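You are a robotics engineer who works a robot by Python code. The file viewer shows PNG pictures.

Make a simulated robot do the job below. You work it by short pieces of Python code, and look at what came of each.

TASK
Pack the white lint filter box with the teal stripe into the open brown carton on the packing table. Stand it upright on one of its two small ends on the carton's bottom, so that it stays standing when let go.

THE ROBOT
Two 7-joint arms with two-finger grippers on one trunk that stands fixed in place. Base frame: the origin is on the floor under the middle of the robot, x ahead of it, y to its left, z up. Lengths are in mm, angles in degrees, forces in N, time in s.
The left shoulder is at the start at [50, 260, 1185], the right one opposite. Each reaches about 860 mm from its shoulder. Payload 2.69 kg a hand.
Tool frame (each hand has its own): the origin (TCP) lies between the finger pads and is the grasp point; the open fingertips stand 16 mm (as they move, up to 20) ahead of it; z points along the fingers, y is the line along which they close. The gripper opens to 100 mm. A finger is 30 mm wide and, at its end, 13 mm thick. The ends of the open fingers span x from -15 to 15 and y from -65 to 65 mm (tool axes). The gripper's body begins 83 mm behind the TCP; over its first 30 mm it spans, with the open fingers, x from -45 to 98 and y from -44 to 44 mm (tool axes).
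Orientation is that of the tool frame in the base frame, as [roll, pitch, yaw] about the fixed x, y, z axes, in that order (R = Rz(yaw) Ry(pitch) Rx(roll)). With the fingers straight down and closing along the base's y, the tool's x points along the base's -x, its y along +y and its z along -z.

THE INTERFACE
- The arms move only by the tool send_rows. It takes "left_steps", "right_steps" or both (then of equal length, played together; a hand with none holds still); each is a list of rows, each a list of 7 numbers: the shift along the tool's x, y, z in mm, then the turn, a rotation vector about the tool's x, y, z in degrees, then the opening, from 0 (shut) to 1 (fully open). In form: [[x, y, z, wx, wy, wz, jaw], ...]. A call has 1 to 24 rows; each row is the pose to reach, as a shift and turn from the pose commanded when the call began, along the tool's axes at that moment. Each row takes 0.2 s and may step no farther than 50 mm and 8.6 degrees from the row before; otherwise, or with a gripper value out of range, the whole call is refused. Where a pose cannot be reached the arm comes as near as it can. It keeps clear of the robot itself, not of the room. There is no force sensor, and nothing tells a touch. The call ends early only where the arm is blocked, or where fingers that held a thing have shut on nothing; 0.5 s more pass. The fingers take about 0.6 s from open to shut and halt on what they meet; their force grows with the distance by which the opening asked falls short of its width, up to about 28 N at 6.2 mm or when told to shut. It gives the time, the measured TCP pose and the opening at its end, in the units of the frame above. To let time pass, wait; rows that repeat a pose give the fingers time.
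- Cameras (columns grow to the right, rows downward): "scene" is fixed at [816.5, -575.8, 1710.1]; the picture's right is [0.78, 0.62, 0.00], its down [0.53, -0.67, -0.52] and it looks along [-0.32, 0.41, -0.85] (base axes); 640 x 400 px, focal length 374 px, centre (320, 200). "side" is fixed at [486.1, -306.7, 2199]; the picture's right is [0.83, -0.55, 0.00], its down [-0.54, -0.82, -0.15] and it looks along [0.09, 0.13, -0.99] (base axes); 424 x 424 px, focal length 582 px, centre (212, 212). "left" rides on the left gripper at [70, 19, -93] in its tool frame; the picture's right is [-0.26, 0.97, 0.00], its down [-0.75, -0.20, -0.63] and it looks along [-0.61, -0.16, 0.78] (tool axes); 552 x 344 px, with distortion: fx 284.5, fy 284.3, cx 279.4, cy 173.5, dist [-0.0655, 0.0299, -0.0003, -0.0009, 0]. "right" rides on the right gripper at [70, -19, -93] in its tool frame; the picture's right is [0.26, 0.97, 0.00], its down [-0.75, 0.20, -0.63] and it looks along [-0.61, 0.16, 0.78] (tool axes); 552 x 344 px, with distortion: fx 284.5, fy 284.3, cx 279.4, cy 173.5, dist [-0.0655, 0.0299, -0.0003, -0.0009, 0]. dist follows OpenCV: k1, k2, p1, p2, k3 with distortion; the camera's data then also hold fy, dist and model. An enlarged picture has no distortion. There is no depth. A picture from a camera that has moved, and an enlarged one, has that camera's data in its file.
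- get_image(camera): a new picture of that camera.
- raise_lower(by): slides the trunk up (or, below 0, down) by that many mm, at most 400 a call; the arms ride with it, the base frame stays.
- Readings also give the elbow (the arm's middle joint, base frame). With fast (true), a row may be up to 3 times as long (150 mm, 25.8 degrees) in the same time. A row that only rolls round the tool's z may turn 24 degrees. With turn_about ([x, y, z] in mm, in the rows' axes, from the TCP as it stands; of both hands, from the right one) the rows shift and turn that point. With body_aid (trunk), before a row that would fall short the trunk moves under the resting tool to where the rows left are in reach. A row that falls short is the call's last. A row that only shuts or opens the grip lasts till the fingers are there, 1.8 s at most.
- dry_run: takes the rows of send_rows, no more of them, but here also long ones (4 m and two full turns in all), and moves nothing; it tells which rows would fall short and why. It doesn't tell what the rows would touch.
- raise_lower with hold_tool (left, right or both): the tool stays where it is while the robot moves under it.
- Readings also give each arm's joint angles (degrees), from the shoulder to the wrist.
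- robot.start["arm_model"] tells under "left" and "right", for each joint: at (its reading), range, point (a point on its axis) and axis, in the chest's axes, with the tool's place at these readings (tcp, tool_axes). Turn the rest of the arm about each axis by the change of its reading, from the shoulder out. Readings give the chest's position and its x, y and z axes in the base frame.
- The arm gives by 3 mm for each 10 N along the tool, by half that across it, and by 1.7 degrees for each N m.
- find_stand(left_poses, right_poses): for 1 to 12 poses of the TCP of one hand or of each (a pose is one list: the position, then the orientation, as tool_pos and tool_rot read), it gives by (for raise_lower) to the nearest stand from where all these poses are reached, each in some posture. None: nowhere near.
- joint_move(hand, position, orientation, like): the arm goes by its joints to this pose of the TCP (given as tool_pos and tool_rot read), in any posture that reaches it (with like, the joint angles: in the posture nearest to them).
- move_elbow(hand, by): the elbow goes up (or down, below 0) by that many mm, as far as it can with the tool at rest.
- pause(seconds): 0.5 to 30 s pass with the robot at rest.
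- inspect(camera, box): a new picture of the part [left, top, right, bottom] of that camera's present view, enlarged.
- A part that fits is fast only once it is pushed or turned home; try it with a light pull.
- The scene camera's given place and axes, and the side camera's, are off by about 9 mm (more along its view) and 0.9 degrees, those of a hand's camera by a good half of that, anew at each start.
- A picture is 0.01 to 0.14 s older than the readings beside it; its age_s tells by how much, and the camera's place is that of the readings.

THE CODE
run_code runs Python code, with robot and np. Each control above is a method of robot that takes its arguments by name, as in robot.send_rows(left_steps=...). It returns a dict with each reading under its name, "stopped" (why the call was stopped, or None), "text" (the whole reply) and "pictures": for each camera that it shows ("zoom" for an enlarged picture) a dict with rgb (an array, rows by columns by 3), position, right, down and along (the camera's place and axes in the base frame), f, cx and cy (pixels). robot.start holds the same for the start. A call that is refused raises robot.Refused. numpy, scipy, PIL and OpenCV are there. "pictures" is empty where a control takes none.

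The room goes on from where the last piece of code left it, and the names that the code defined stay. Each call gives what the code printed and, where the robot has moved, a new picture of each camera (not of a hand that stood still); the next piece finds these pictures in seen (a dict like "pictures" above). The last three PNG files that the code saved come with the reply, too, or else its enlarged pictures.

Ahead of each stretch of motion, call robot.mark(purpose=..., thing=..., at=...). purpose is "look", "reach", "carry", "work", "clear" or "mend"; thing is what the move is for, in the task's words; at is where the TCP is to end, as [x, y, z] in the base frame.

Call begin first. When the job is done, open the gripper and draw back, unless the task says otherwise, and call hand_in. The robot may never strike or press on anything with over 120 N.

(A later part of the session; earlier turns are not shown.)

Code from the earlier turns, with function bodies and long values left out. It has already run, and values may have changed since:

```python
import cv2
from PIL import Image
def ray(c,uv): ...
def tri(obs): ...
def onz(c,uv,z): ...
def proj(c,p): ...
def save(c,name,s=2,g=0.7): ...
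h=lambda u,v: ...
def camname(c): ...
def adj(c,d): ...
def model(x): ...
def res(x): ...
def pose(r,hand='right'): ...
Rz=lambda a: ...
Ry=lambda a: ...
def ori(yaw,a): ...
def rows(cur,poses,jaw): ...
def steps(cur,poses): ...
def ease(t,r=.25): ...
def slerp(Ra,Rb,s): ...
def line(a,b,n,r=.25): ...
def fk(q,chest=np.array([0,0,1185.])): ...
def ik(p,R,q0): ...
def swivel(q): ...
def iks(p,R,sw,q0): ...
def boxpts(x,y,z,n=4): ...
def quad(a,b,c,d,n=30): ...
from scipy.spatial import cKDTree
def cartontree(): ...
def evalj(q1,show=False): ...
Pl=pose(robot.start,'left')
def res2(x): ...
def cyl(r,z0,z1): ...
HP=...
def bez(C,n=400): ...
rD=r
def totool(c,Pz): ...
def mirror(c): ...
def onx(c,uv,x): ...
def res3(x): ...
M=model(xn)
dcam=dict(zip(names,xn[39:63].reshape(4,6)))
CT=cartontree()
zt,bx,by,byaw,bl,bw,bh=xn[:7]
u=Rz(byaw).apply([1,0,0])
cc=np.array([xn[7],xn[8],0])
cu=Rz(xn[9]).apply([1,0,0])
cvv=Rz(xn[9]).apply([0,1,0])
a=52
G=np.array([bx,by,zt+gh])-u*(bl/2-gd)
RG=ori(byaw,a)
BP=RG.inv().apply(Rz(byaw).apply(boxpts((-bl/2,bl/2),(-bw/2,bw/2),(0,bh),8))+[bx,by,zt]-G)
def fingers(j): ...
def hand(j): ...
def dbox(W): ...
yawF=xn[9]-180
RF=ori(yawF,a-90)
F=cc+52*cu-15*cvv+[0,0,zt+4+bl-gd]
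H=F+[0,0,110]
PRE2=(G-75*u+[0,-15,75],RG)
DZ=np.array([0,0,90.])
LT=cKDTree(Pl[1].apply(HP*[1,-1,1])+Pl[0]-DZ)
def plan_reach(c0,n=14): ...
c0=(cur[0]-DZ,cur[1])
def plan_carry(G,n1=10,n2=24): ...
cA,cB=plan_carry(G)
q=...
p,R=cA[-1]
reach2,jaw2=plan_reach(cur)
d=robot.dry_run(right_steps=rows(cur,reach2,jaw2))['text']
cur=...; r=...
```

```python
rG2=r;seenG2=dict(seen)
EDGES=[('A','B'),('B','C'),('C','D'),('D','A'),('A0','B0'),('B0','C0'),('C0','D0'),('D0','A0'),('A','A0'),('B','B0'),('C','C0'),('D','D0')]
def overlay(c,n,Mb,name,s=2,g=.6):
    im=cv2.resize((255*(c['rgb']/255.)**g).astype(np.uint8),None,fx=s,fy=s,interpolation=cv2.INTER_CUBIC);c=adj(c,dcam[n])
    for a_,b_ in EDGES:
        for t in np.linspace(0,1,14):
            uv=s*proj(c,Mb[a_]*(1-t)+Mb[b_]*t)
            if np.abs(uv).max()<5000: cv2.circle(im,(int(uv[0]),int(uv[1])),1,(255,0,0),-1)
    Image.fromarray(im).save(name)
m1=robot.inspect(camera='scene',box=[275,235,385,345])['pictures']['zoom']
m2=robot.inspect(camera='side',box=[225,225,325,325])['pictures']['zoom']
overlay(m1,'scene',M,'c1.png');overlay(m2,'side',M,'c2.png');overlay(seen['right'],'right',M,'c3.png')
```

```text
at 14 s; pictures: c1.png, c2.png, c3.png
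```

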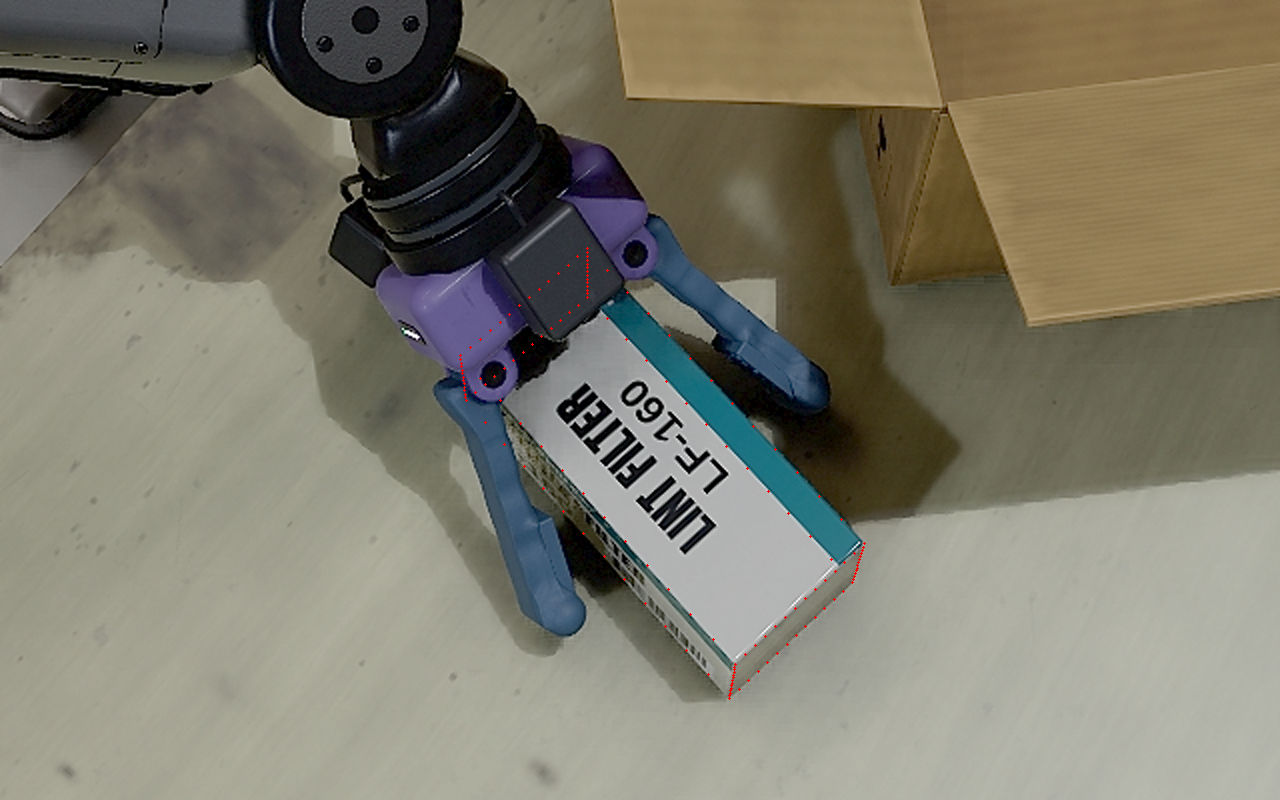

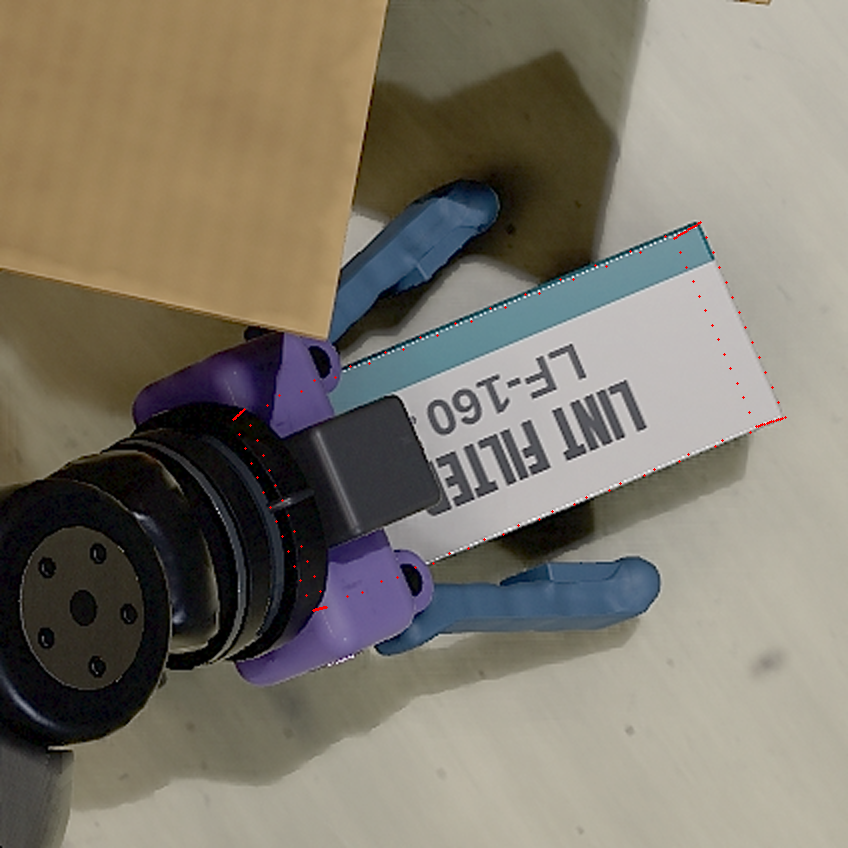

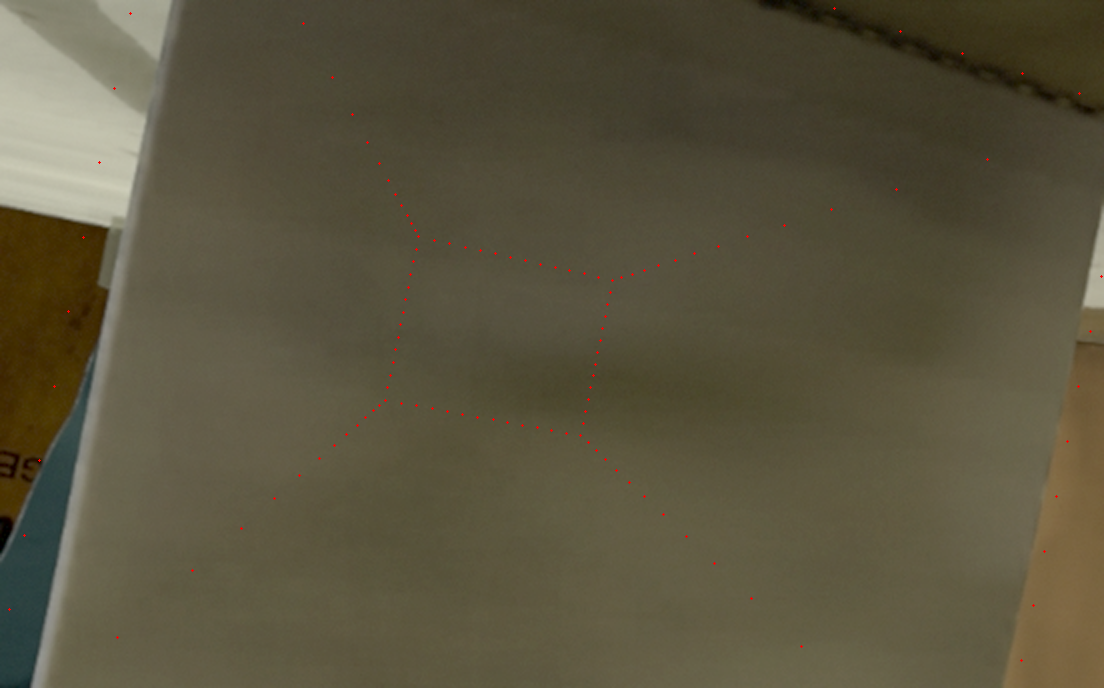

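```python
cur=(pose(rG2)[0],RG)
G=cur[0]+[0,-0.8,1.2]
r=robot.send_rows(right_steps=rows(cur,[(G,RG),(G,RG)],[.75,0]));cur=(G,RG);rG3=r;print(r['text'])
BP=RG.inv().apply(Rz(byaw).apply(boxpts((-bl/2,bl/2),(-bw/2,bw/2),(0,bh),8))+[bx,by,zt]-G)
m1=robot.inspect(camera='scene',box=[285,260,375,340])['pictures']['zoom']
m2=robot.inspect(camera='side',box=[245,235,325,315])['pictures']['zoom']
overlay(m1,'scene',M,'c1.png');overlay(m2,'side',M,'c2.png')
cA,cB=plan_carry(G,n1=11)
print(robot.dry_run(right_steps=rows(cur,cA,0))['text'])
print([round(CT.query(R.apply(np.vstack([hand(.6),BP]))+p)[0].min()) for p,R in cA])
```

```text
clock: 15.4
left_tool_pos: [511.0, 59.2, 1088.5]
left_tool_rot: [-180.0, 0.0, -179.9]
left_finger_gap: 100.2
left_joint angles: [110.6, 15.0, -85.5, 74.9, -72.9, 104.3, -117.0]
left_elbow: [353.3, 326.4, 1208.1]
right_tool_pos: [669.1, -336.2, 785.1]
right_tool_rot: [179.9, 52.0, 169.2]
right_finger_gap: 60.5
right_joint angles: [69.6, 48.2, -91.8, 87.3, -157.9, 49.8, -99.3]
right_elbow: [272.1, -490.5, 1011.6]
right joints allow a turn about the tool's z of: [290.0, -110.0]
trunk travel left (down, up): [-152.0, 170.0]
chest position: [0.8, 0.7, 1093.0]
chest axes: [[1.0, 0.0, 0.0], [0.0, 1.0, 0.0], [0.0, 0.0, 1.0]]
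every row is in reach
[38, 36, 32, 27, 22, 22, 27, 33, 35, 41, 43]
at 15 s; pictures: scene, right, side, c1.png, c2.png
```

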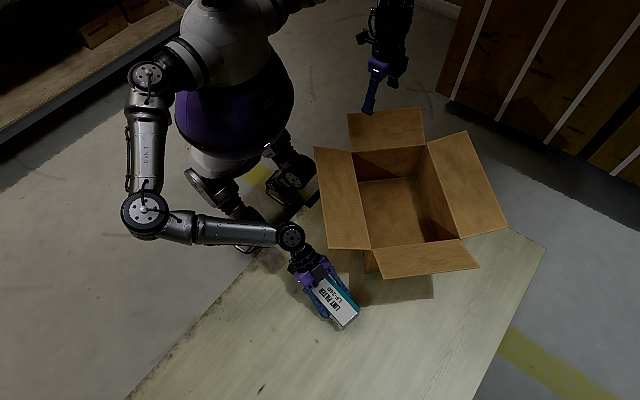

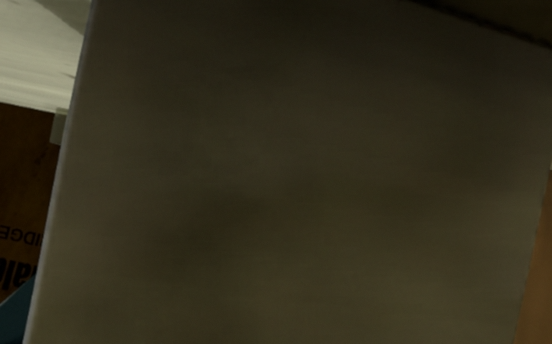

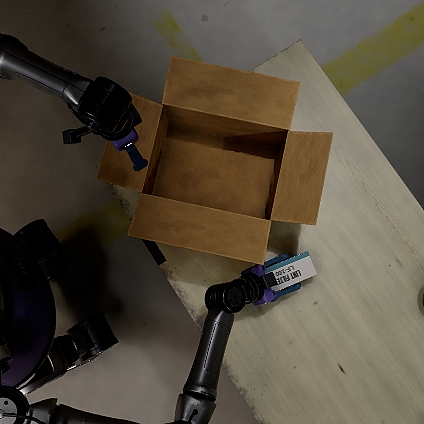

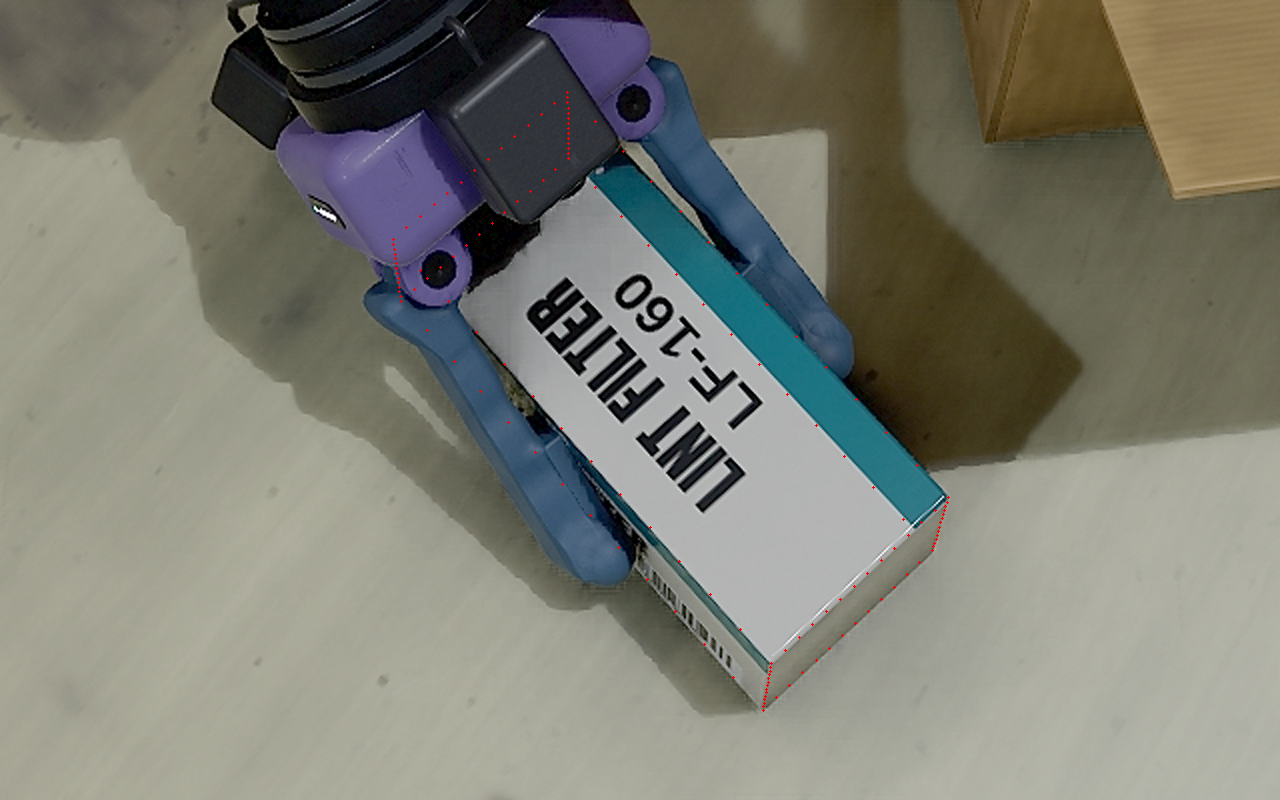

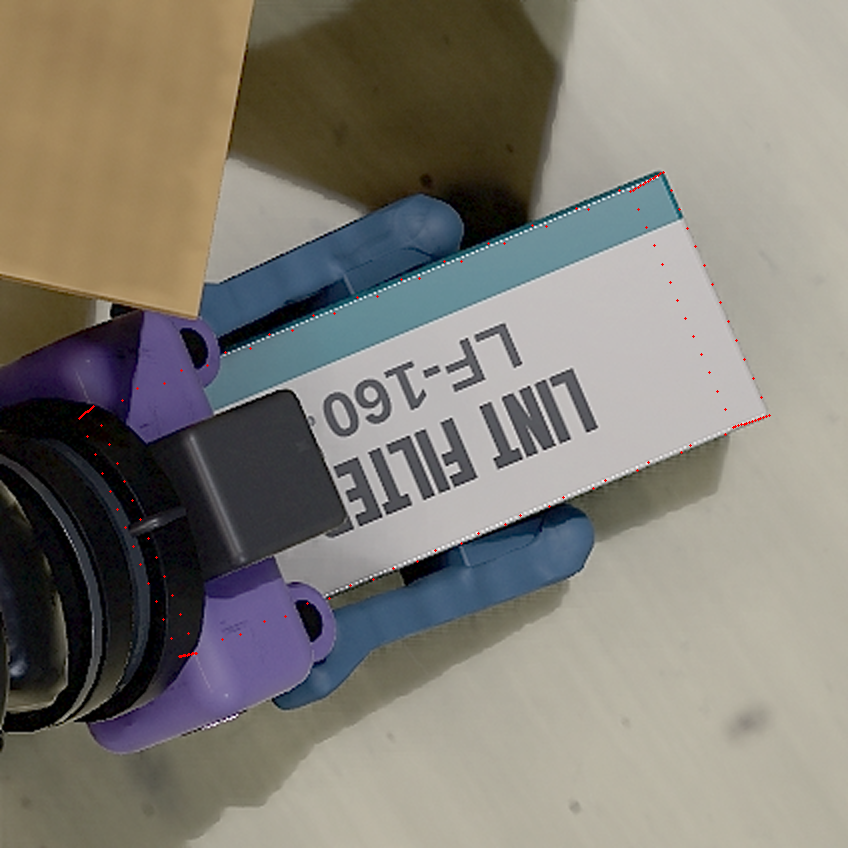

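```python
seenG3=dict(seen);Pg3=pose(rG3)
BK=['A','B','C','D','A0','B0','C0','D0']
BT={k:Pg3[1].inv().apply(M[k]-Pg3[0]) for k in BK}
def held(r):
    p,R=pose(r);return {k:p+R.apply(v) for k,v in BT.items()}
def look(Mb,pad=22):
    out={}
    for n,nm in (('scene','c1.png'),('side','c2.png')):
        c=adj(robot.start['pictures'][n],dcam[n]);uv=np.array([proj(c,v) for v in Mb.values()])
        b=[int(v) for v in np.r_[uv.min(0)-pad,uv.max(0)+pad]]
        out[n]=robot.inspect(camera=n,box=b)['pictures']['zoom'];overlay(out[n],n,Mb,nm)
    return out
robot.mark(purpose='carry',thing='white lint filter box with the teal stripe',at=[float(v) for v in F])
r=robot.send_rows(right_steps=rows(cur,cA,0));cur=cA[-1];print(r['text'])
zz=look(held(r))
```

```text
clock: 17.9
left_tool_pos: [511.1, 59.3, 1088.4]
left_tool_rot: [-180.0, 0.0, -179.9]
left_finger_gap: 100.2
left_joint angles: [110.5, 15.0, -85.5, 75.0, -72.9, 104.2, -117.0]
left_elbow: [353.3, 326.4, 1208.1]
right_tool_pos: [648.2, -422.0, 869.7]
right_tool_rot: [-179.7, 29.5, 137.9]
right_finger_gap: 60.5
right_joint angles: [83.0, 47.9, -86.8, 77.0, -122.7, 78.4, -105.0]
right_elbow: [283.4, -491.9, 1067.2]
right joints allow a turn about the tool's z of: [300.0, -70.0]
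trunk travel left (down, up): [-152.0, 170.0]
chest position: [0.5, 0.5, 1094.2]
chest axes: [[1.0, 0.0, -0.0002], [0.0, 1.0, 0.0], [0.0002, 0.0, 1.0]]
at 18 s; pictures: scene, right, side, c1.png, c2.png
```

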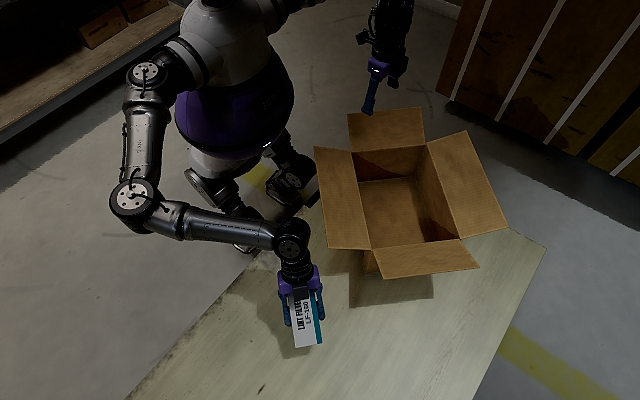

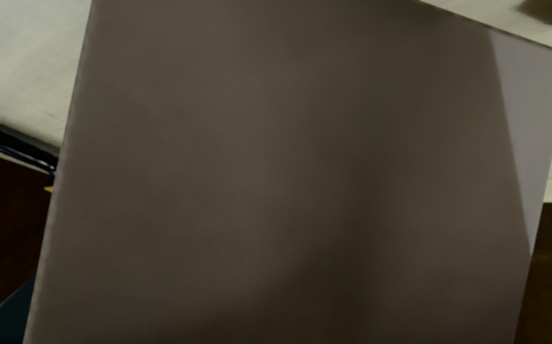

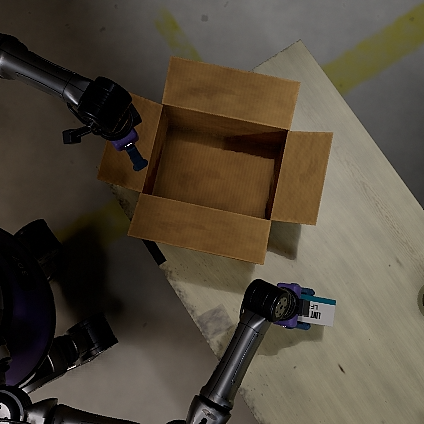

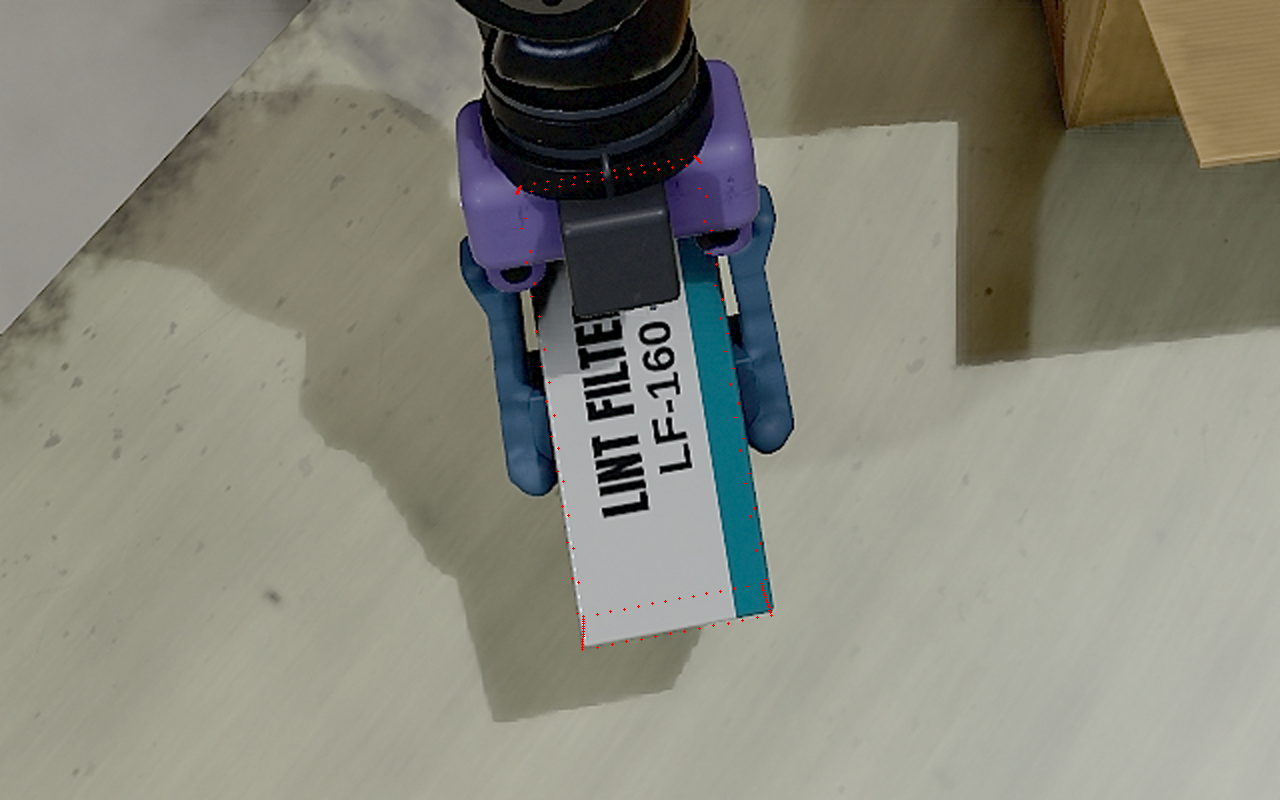

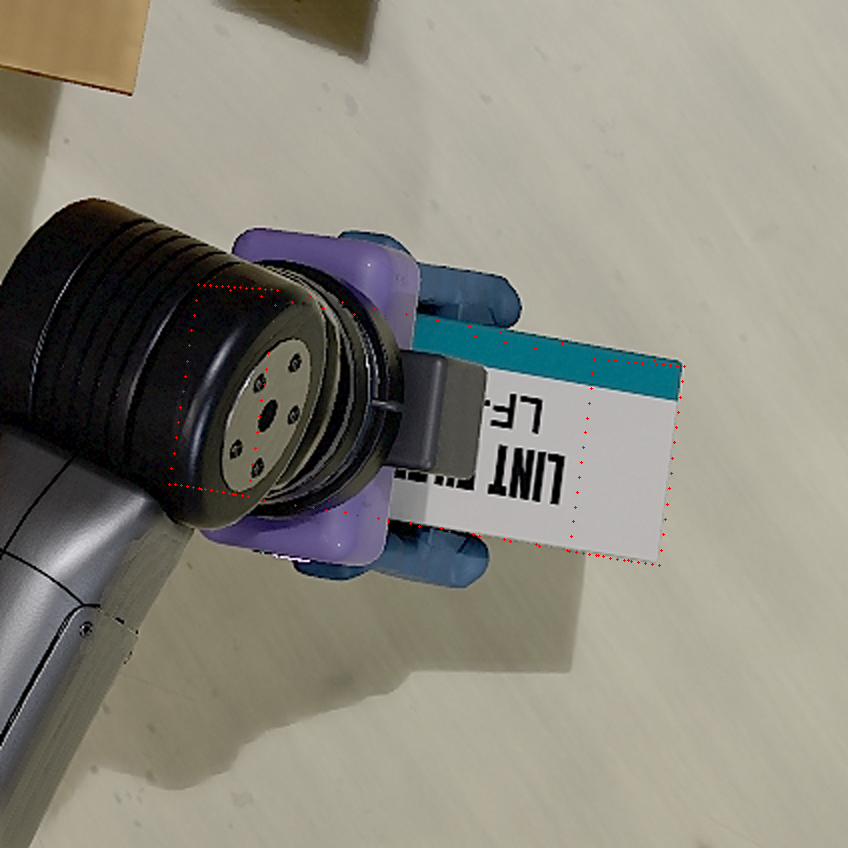

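```python
rK=r
gd=float((Pg3[0]-[bx,by,0])@u+bl/2);print(gd)
F=cc+52*cu-15*cvv+[0,0,zt+4+bl-gd];H=F+[0,0,100]
o=lambda f:ori(byaw+(yawF-byaw)*f,a-90*f)
def planB(K,n2=22,fK=.25):
    cv,_=bez([K,K+[-8,5,90],[640,-330,1120],[F[0],F[1]+10,1150],H])
    return [(cv(ease((i+1)/n2,.22)),o(fK+(1-fK)*ease((i+1)/(n2-5),.22))) for i in range(n2)]
for up in (90,120,150):
    dz=np.array([0,0,91.-up]);K=pose(rK)[0]+[0,0,up];cB=planB(K);LT=cKDTree(Pl[1].apply(HP*[1,-1,1])+Pl[0]-dz)
    q=np.array(rK['right_joint angles']);T=[]
    for p,R in cB+line((H,RF),(F,RF),4):
        q,e=ik(p+dz,R,q);W=R.apply(hand(.6))+p;B=R.apply(BP)+p;pts=fk(q)[2];fa=np.linspace(pts[3],pts[5],20)-dz
        T.append([-e,q[3],CT.query(W)[0].min(),CT.query(B)[0].min(),LT.query(np.vstack([W,B]))[0].min(),CT.query(fa)[0].min()-45])
    T=np.array(T);print(up,steps((K,cur[1]),cB),T.min(0),q,swivel(q),pts[3]-dz);print(T[:,3].round())
```

```text
73.12104750489011
90 (np.float64(33.146888846243556), np.float64(8.685177344015221)) [-0.  41.4 16.4 28.4 80.1 16.2] [  64.3    4.4  -70.2   41.4 -111.    44.6  -14.1] 64.53630267830889 [ 350.8 -266.3 1046.9]
[ 59.  61.  69.  86. 100. 100.  86.  66.  66.  80.  92.  99. 103. 103.
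 102.  85.  56.  36.  31.  30.  30.  30.  30.  29.  29.  28.]
120 (np.float64(32.6407518255315), np.float64(8.685177344015221)) [-0.  34.9 16.4 28.4 84.1 25.2] [  62.4    1.5  -69.1   34.9 -109.7   41.6  -19.4] 62.683609003151766 [ 346.2 -249.8 1067.4]
[ 73.  80.  93. 109. 118. 112.  93.  76.  78.  89.  98. 104. 106. 105.
 102.  83.  54.  36.  31.  30.  30.  30.  30.  29.  29.  28.]
150 (np.float64(32.244932402263004), np.float64(8.685177344015221)) [-0.  25.  16.4 28.4 90.2 35.6] [  61.1   -3.   -66.6   25.  -106.7   38.4  -28. ] 59.49493985835601 [ 341.5 -224.3 1092.1]
[ 95. 104. 117. 131. 135. 123. 102.  87.  89.  98. 104. 107. 108. 106.
 103.  82.  54.  36.  31.  30.  30.  30.  30.  29.  29.  28.]
at 18 s; pictures: none, as the robot has not moved
```

```python
robot.mark(purpose='carry',thing='white lint filter box with the teal stripe',at=[float(v) for v in F])
r=robot.raise_lower(by=125);print(r['text'])
cur=(pose(r)[0],cur[1]);cB=planB(cur[0],24);print(steps(cur,cB))
d=robot.dry_run(right_steps=rows(cur,cB[1:]+[(F,RF)],0))['text'];print(d)
if 'every row is in reach' in d and r['right_finger_gap']>55:
    r=robot.send_rows(right_steps=rows(cur,cB,0));cur=cB[-1];print(r['text'])
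zz=look(held(r),35)
```

```text
clock: 20.1
left_tool_pos: [510.7, 59.6, 1211.2]
left_tool_rot: [-180.0, 0.0, -179.9]
left_finger_gap: 100.2
left_joint angles: [110.5, 14.9, -85.6, 74.9, -72.9, 104.2, -117.0]
left_elbow: [355.3, 325.3, 1331.7]
right_tool_pos: [645.9, -421.3, 993.9]
right_tool_rot: [-179.8, 29.6, 138.0]
right_finger_gap: 60.5
right_joint angles: [83.2, 48.0, -87.1, 77.3, -122.6, 78.4, -104.9]
right_elbow: [285.8, -492.9, 1192.5]
trunk travel left (down, up): [-277.0, 45.0]
chest position: [0.9, -0.3, 1218.5]
chest axes: [[1.0, 0.0, -0.0005], [0.0, 1.0, 0.0002], [0.0005, -0.0002, 1.0]]
(np.float64(29.84631212795284), np.float64(7.771283234940914))
every row is in reach
clock: 25.1
left_tool_pos: [509.7, 59.2, 1213.3]
left_tool_rot: [-180.0, 0.0, -179.9]
left_finger_gap: 100.2
left_joint angles: [110.6, 14.9, -85.5, 74.9, -72.9, 104.2, -117.0]
left_elbow: [355.3, 325.3, 1331.7]
right_tool_pos: [711.9, -11.9, 931.6]
right_tool_rot: [179.8, -38.0, 44.7]
right_finger_gap: 60.5
right_joint angles: [69.7, 8.1, -71.4, 50.1, -110.8, 50.5, -7.3]
right_elbow: [362.5, -287.6, 1109.9]
right joints allow a turn about the tool's z of: [190.0, -160.0]
trunk travel left (down, up): [-277.0, 45.0]
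chest position: [0.6, -0.2, 1218.6]
chest axes: [[1.0, 0.0, -0.0001], [0.0, 1.0, 0.0], [0.0001, 0.0, 1.0]]
at 25 s; pictures: scene, right, left, side, c1.png, c2.png
```

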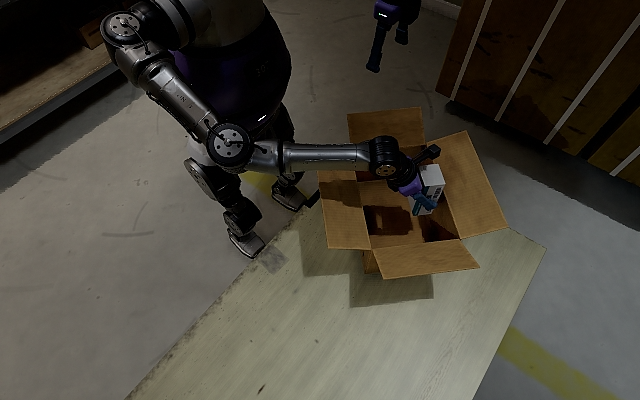

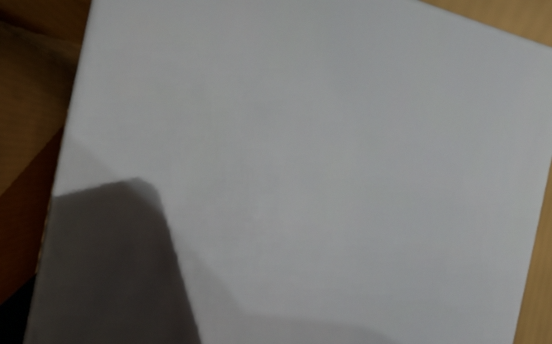

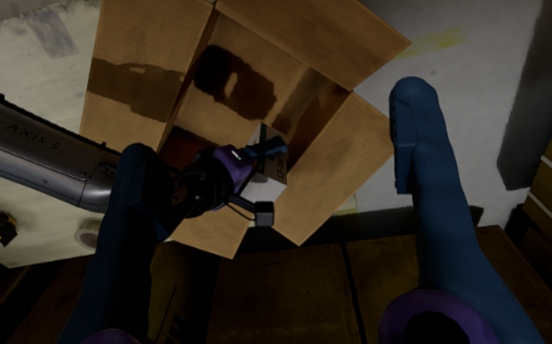

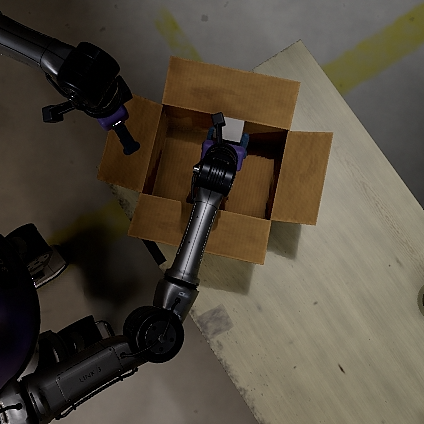

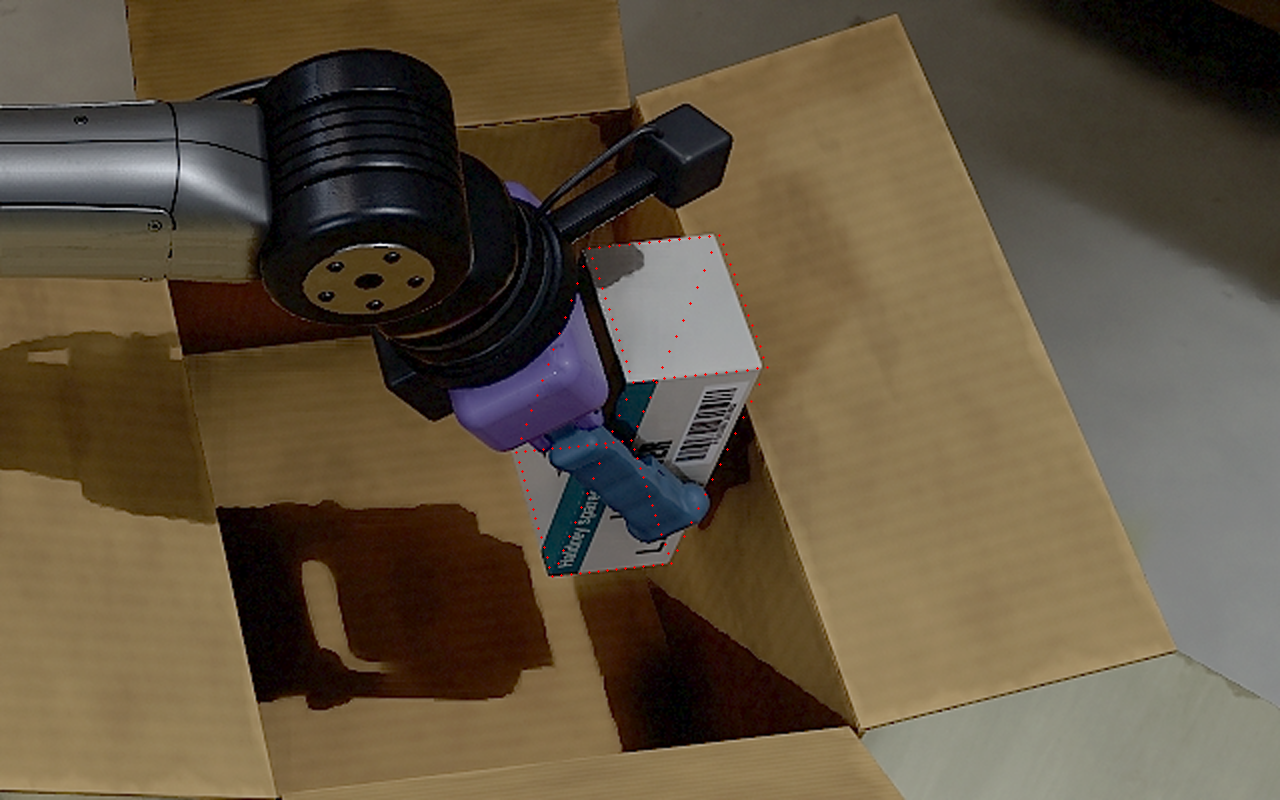

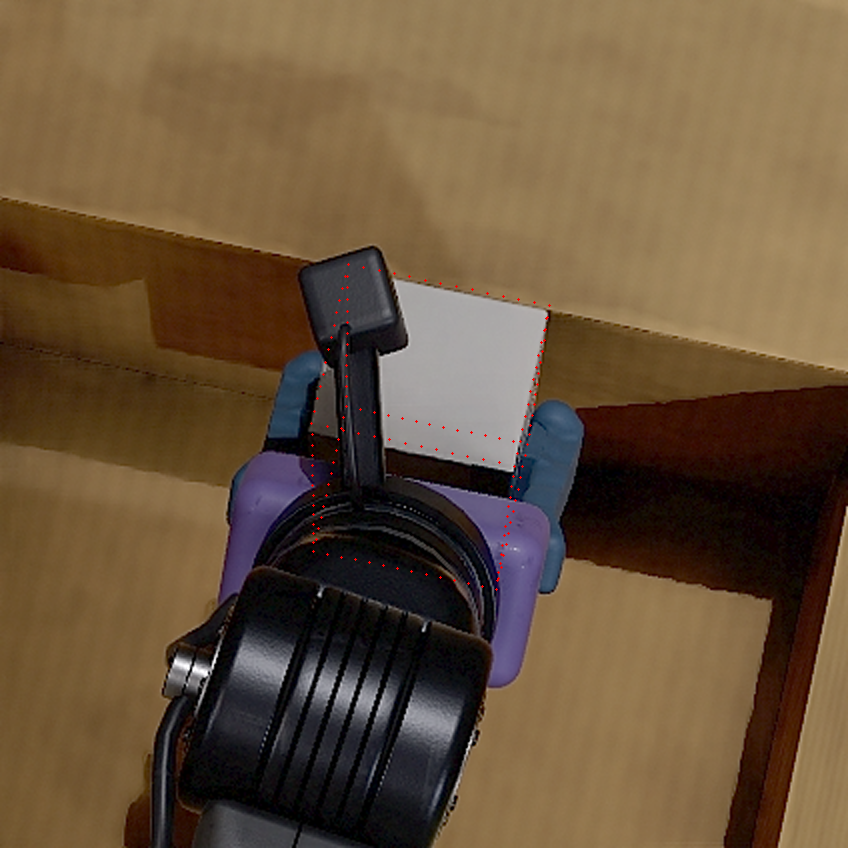

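```python
rH=r;seenH=dict(seen)
l1=robot.inspect(camera='left',box=[150,30,330,215])['pictures']['zoom']
l2=robot.inspect(camera='left',box=[180,35,300,130])['pictures']['zoom']
s2=robot.inspect(camera='scene',box=[360,195,425,245])['pictures']['zoom']
overlay(l1,'left',held(rH),'c1.png');save(l2,'c2.png',g=.6);save(s2,'c3.png',g=.6)
for k,v in held(rH).items(): print(k,v,2*proj(adj(l1,dcam['left']),v))
```

```text
A [ 715.8  -49.3 1004.7] [553.1 632.1]
B [715.8 -49.3 865.5] [582.2 437.5]
C [674.3  -7.2 865.5] [638.5 347.5]
D [ 674.3   -7.2 1004.7] [622.7 533.1]
A0 [ 750.3  -15.2 1004.7] [659.  674.8]
B0 [750.3 -15.2 865.5] [666.1 477.3]
C0 [708.8  26.8 865.5] [726.  392.7]
D0 [ 708.8   26.8 1004.7] [734.4 583.1]
at 25 s; pictures: c1.png, c2.png, c3.png
```

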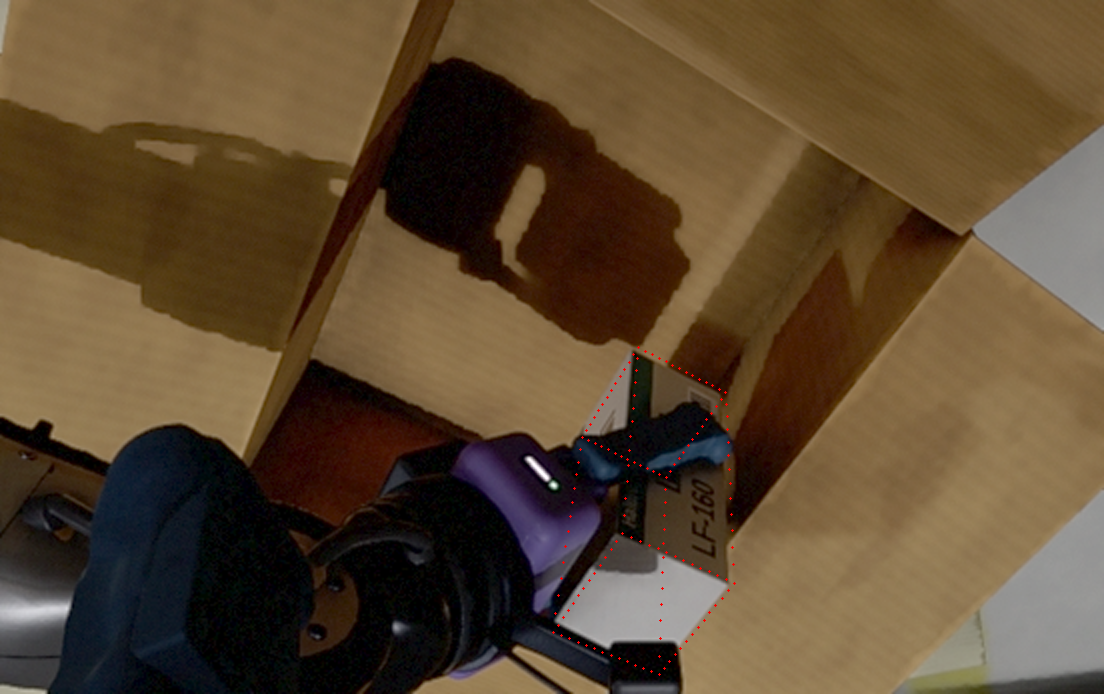

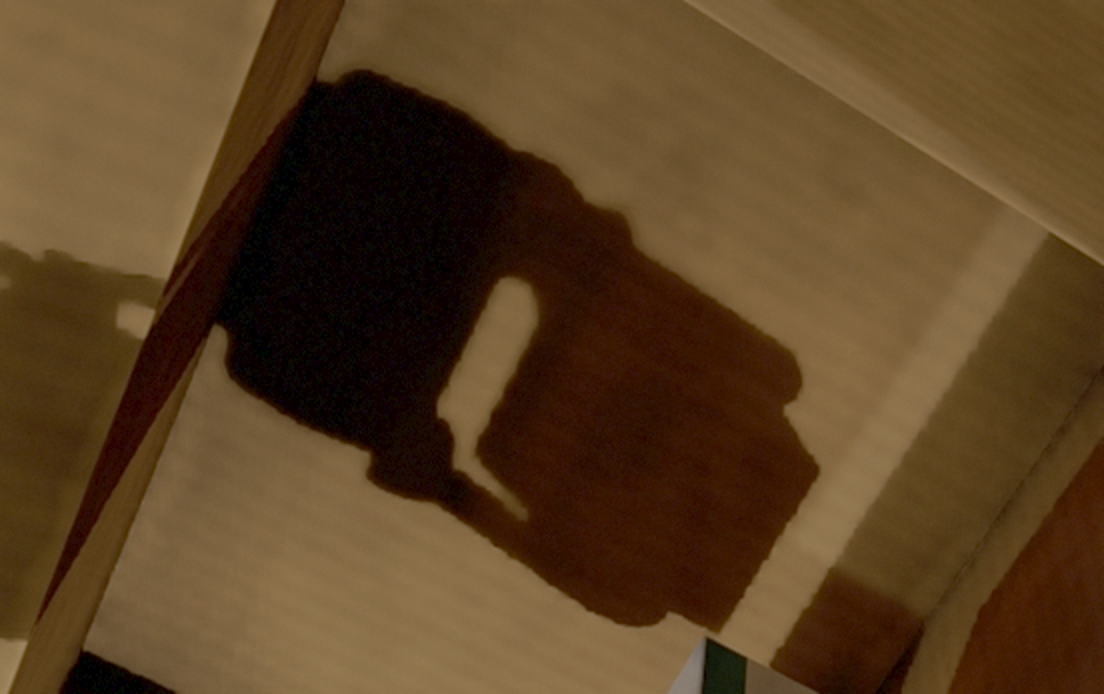

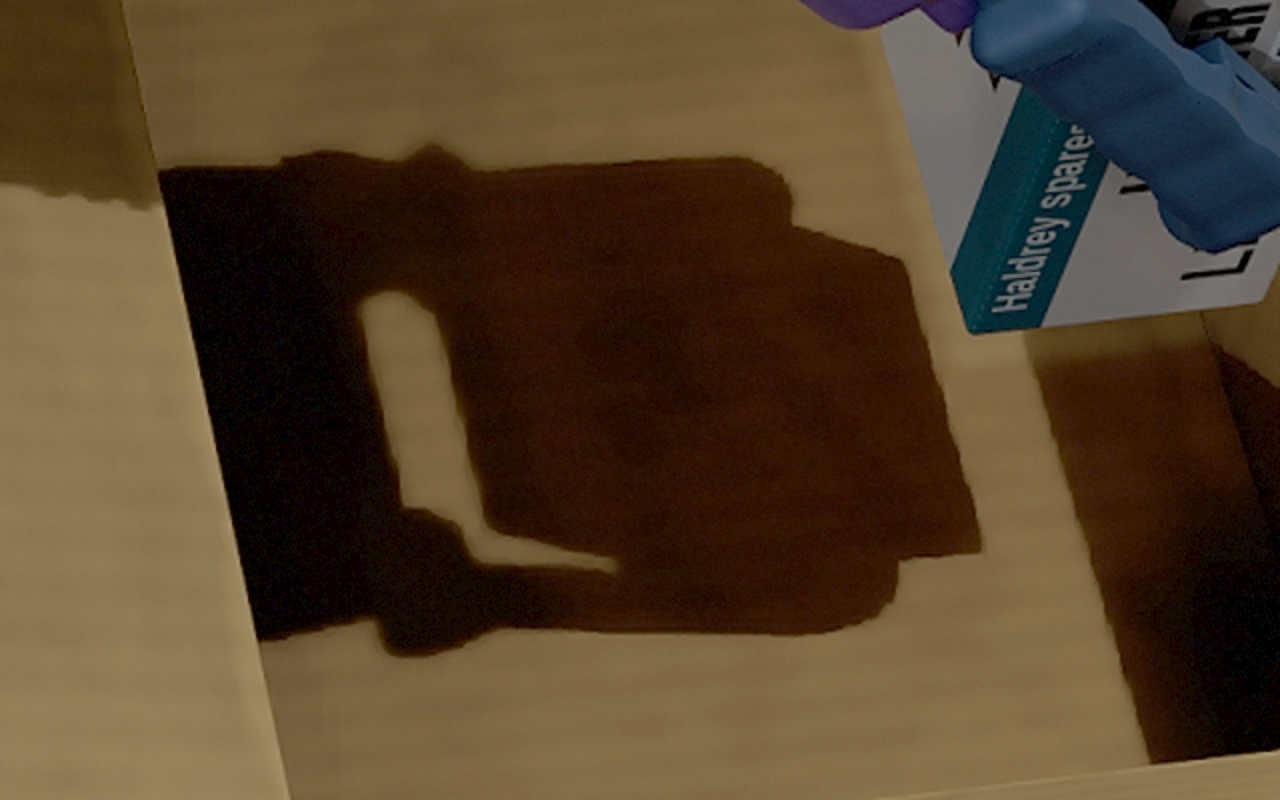

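```python
cl=adj(l2,dcam['left']);cs_=adj(s2,dcam['scene']);Hb=held(rH)
dl=proj(cl,Hb['C'])-h(706,637);ds=proj(cs_,Hb['B'])-h(970,335);print(dl,ds)
for ul,us in [((820,469),(905,260)),((720,632),(983,552)),((783,406),(793,224)),((667,611),(900,560)),((527,518),(620,566)),((371,452),(376,620)),((437,415),(402,506))]:
    print(tri([(cl,h(*ul)),(cs_,h(*us))]),tri([(cl,h(*ul)+dl),(cs_,h(*us)+ds)]))
cur=(pose(rH)[0],RF)
F=np.array([*cur[0][:2],830.])
dz=np.array([0,0,1185-1218.6]);q=np.array(rH['right_joint angles'])
for p,R in line(cur,(F,RF),4):
    q,e=ik(p+dz,R,q);pts=fk(q)[2];fa=np.linspace(pts[3],pts[5],20)-dz
    print(p,q,round(e,1),[round(v) for v in (CT.query(R.apply(hand(1))+p)[0].min(),CT.query(R.apply(BP)+p)[0].min(),CT.query(fa)[0].min()-45)])
```

```text
[ 6.  -2.2] [4.7 0.4]
(array([683.8,  16.4, 766.6]), [0.8, 0.8]) (array([684.9,  19.6, 763. ]), [0.7, 0.7])
(array([726.2, -26.4, 765.6]), [0.2, 0.2]) (array([727.4, -23.3, 762. ]), [0.0, 0.0])
(array([663.5,  11.1, 765.9]), [0.7, 0.7]) (array([664.4,  14.2, 762.4]), [0.6, 0.6])
(array([714.9, -38.7, 768. ]), [0.9, 0.9]) (array([716.1, -35.7, 764.4]), [0.7, 0.7])
(array([676.3, -69. , 767. ]), [0.3, 0.3]) (array([677.3, -66.2, 763.5]), [0.2, 0.2])
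(array([ 647.1, -104.4,  766.3]), [0.8, 0.8]) (array([ 647.9, -101.8,  762.8]), [0.8, 0.8])
(array([639.7, -82.6, 768.2]), [0.5, 0.5]) (array([640.5, -79.9, 764.8]), [0.6, 0.6])
[711.9 -11.9 914.7] [  68.5    7.1  -71.5   47.7 -110.5   49.    -9.1] 0.0 [31, 28, 89]
[711.9 -11.9 880.8] [  66.1    5.1  -71.6   42.9 -109.9   45.6  -12.6] 0.0 [30, 27, 64]
[711.9 -11.9 846.9] [  63.9    2.3  -71.    36.4 -108.4   42.2  -17.8] 0.0 [28, 27, 39]
[711.9 -11.9 830. ] [  62.9    0.3  -70.2   32.  -107.1   40.5  -21.5] 0.0 [18, 27, 28]
at 25 s; pictures: none, as the robot has not moved
```

```python
F[2]=829.2
fr=[.04,.16,.34,.53,.70,.83,.92,.97,.993,1]
down=[(cur[0]+(F-cur[0])*f,RF) for f in fr]
robot.mark(purpose='carry',thing='white lint filter box with the teal stripe',at=[float(v) for v in F])
r=robot.send_rows(right_steps=rows(cur,down,0));cur=down[-1];rF=r;print(r['text'])
zz=look(held(r),35)
l3=robot.inspect(camera='left',box=[150,30,330,215])['pictures']['zoom'];overlay(l3,'left',held(r),'c3.png')
```

```text
clock: 27.2
left_tool_pos: [509.4, 59.1, 1213.5]
left_tool_rot: [-180.0, 0.0, -179.9]
left_finger_gap: 100.2
left_joint angles: [110.6, 14.9, -85.5, 74.9, -72.9, 104.2, -117.0]
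left_elbow: [353.5, 327.3, 1335.1]
right_tool_pos: [712.5, -11.8, 830.1]
right_tool_rot: [179.8, -38.0, 44.7]
right_finger_gap: 60.5
right_joint angles: [63.0, 0.7, -70.9, 32.8, -107.1, 40.3, -20.8]
right_elbow: [345.4, -242.7, 1074.3]
right joints allow a turn about the tool's z of: [200.0, -150.0]
trunk travel left (down, up): [-277.0, 45.0]
chest position: [0.0, -0.7, 1218.8]
chest axes: [[1.0, 0.0, 0.0003], [0.0, 1.0, 0.0], [-0.0003, 0.0, 1.0]]
at 27 s; pictures: scene, right, side, c1.png, c2.png, c3.png
```

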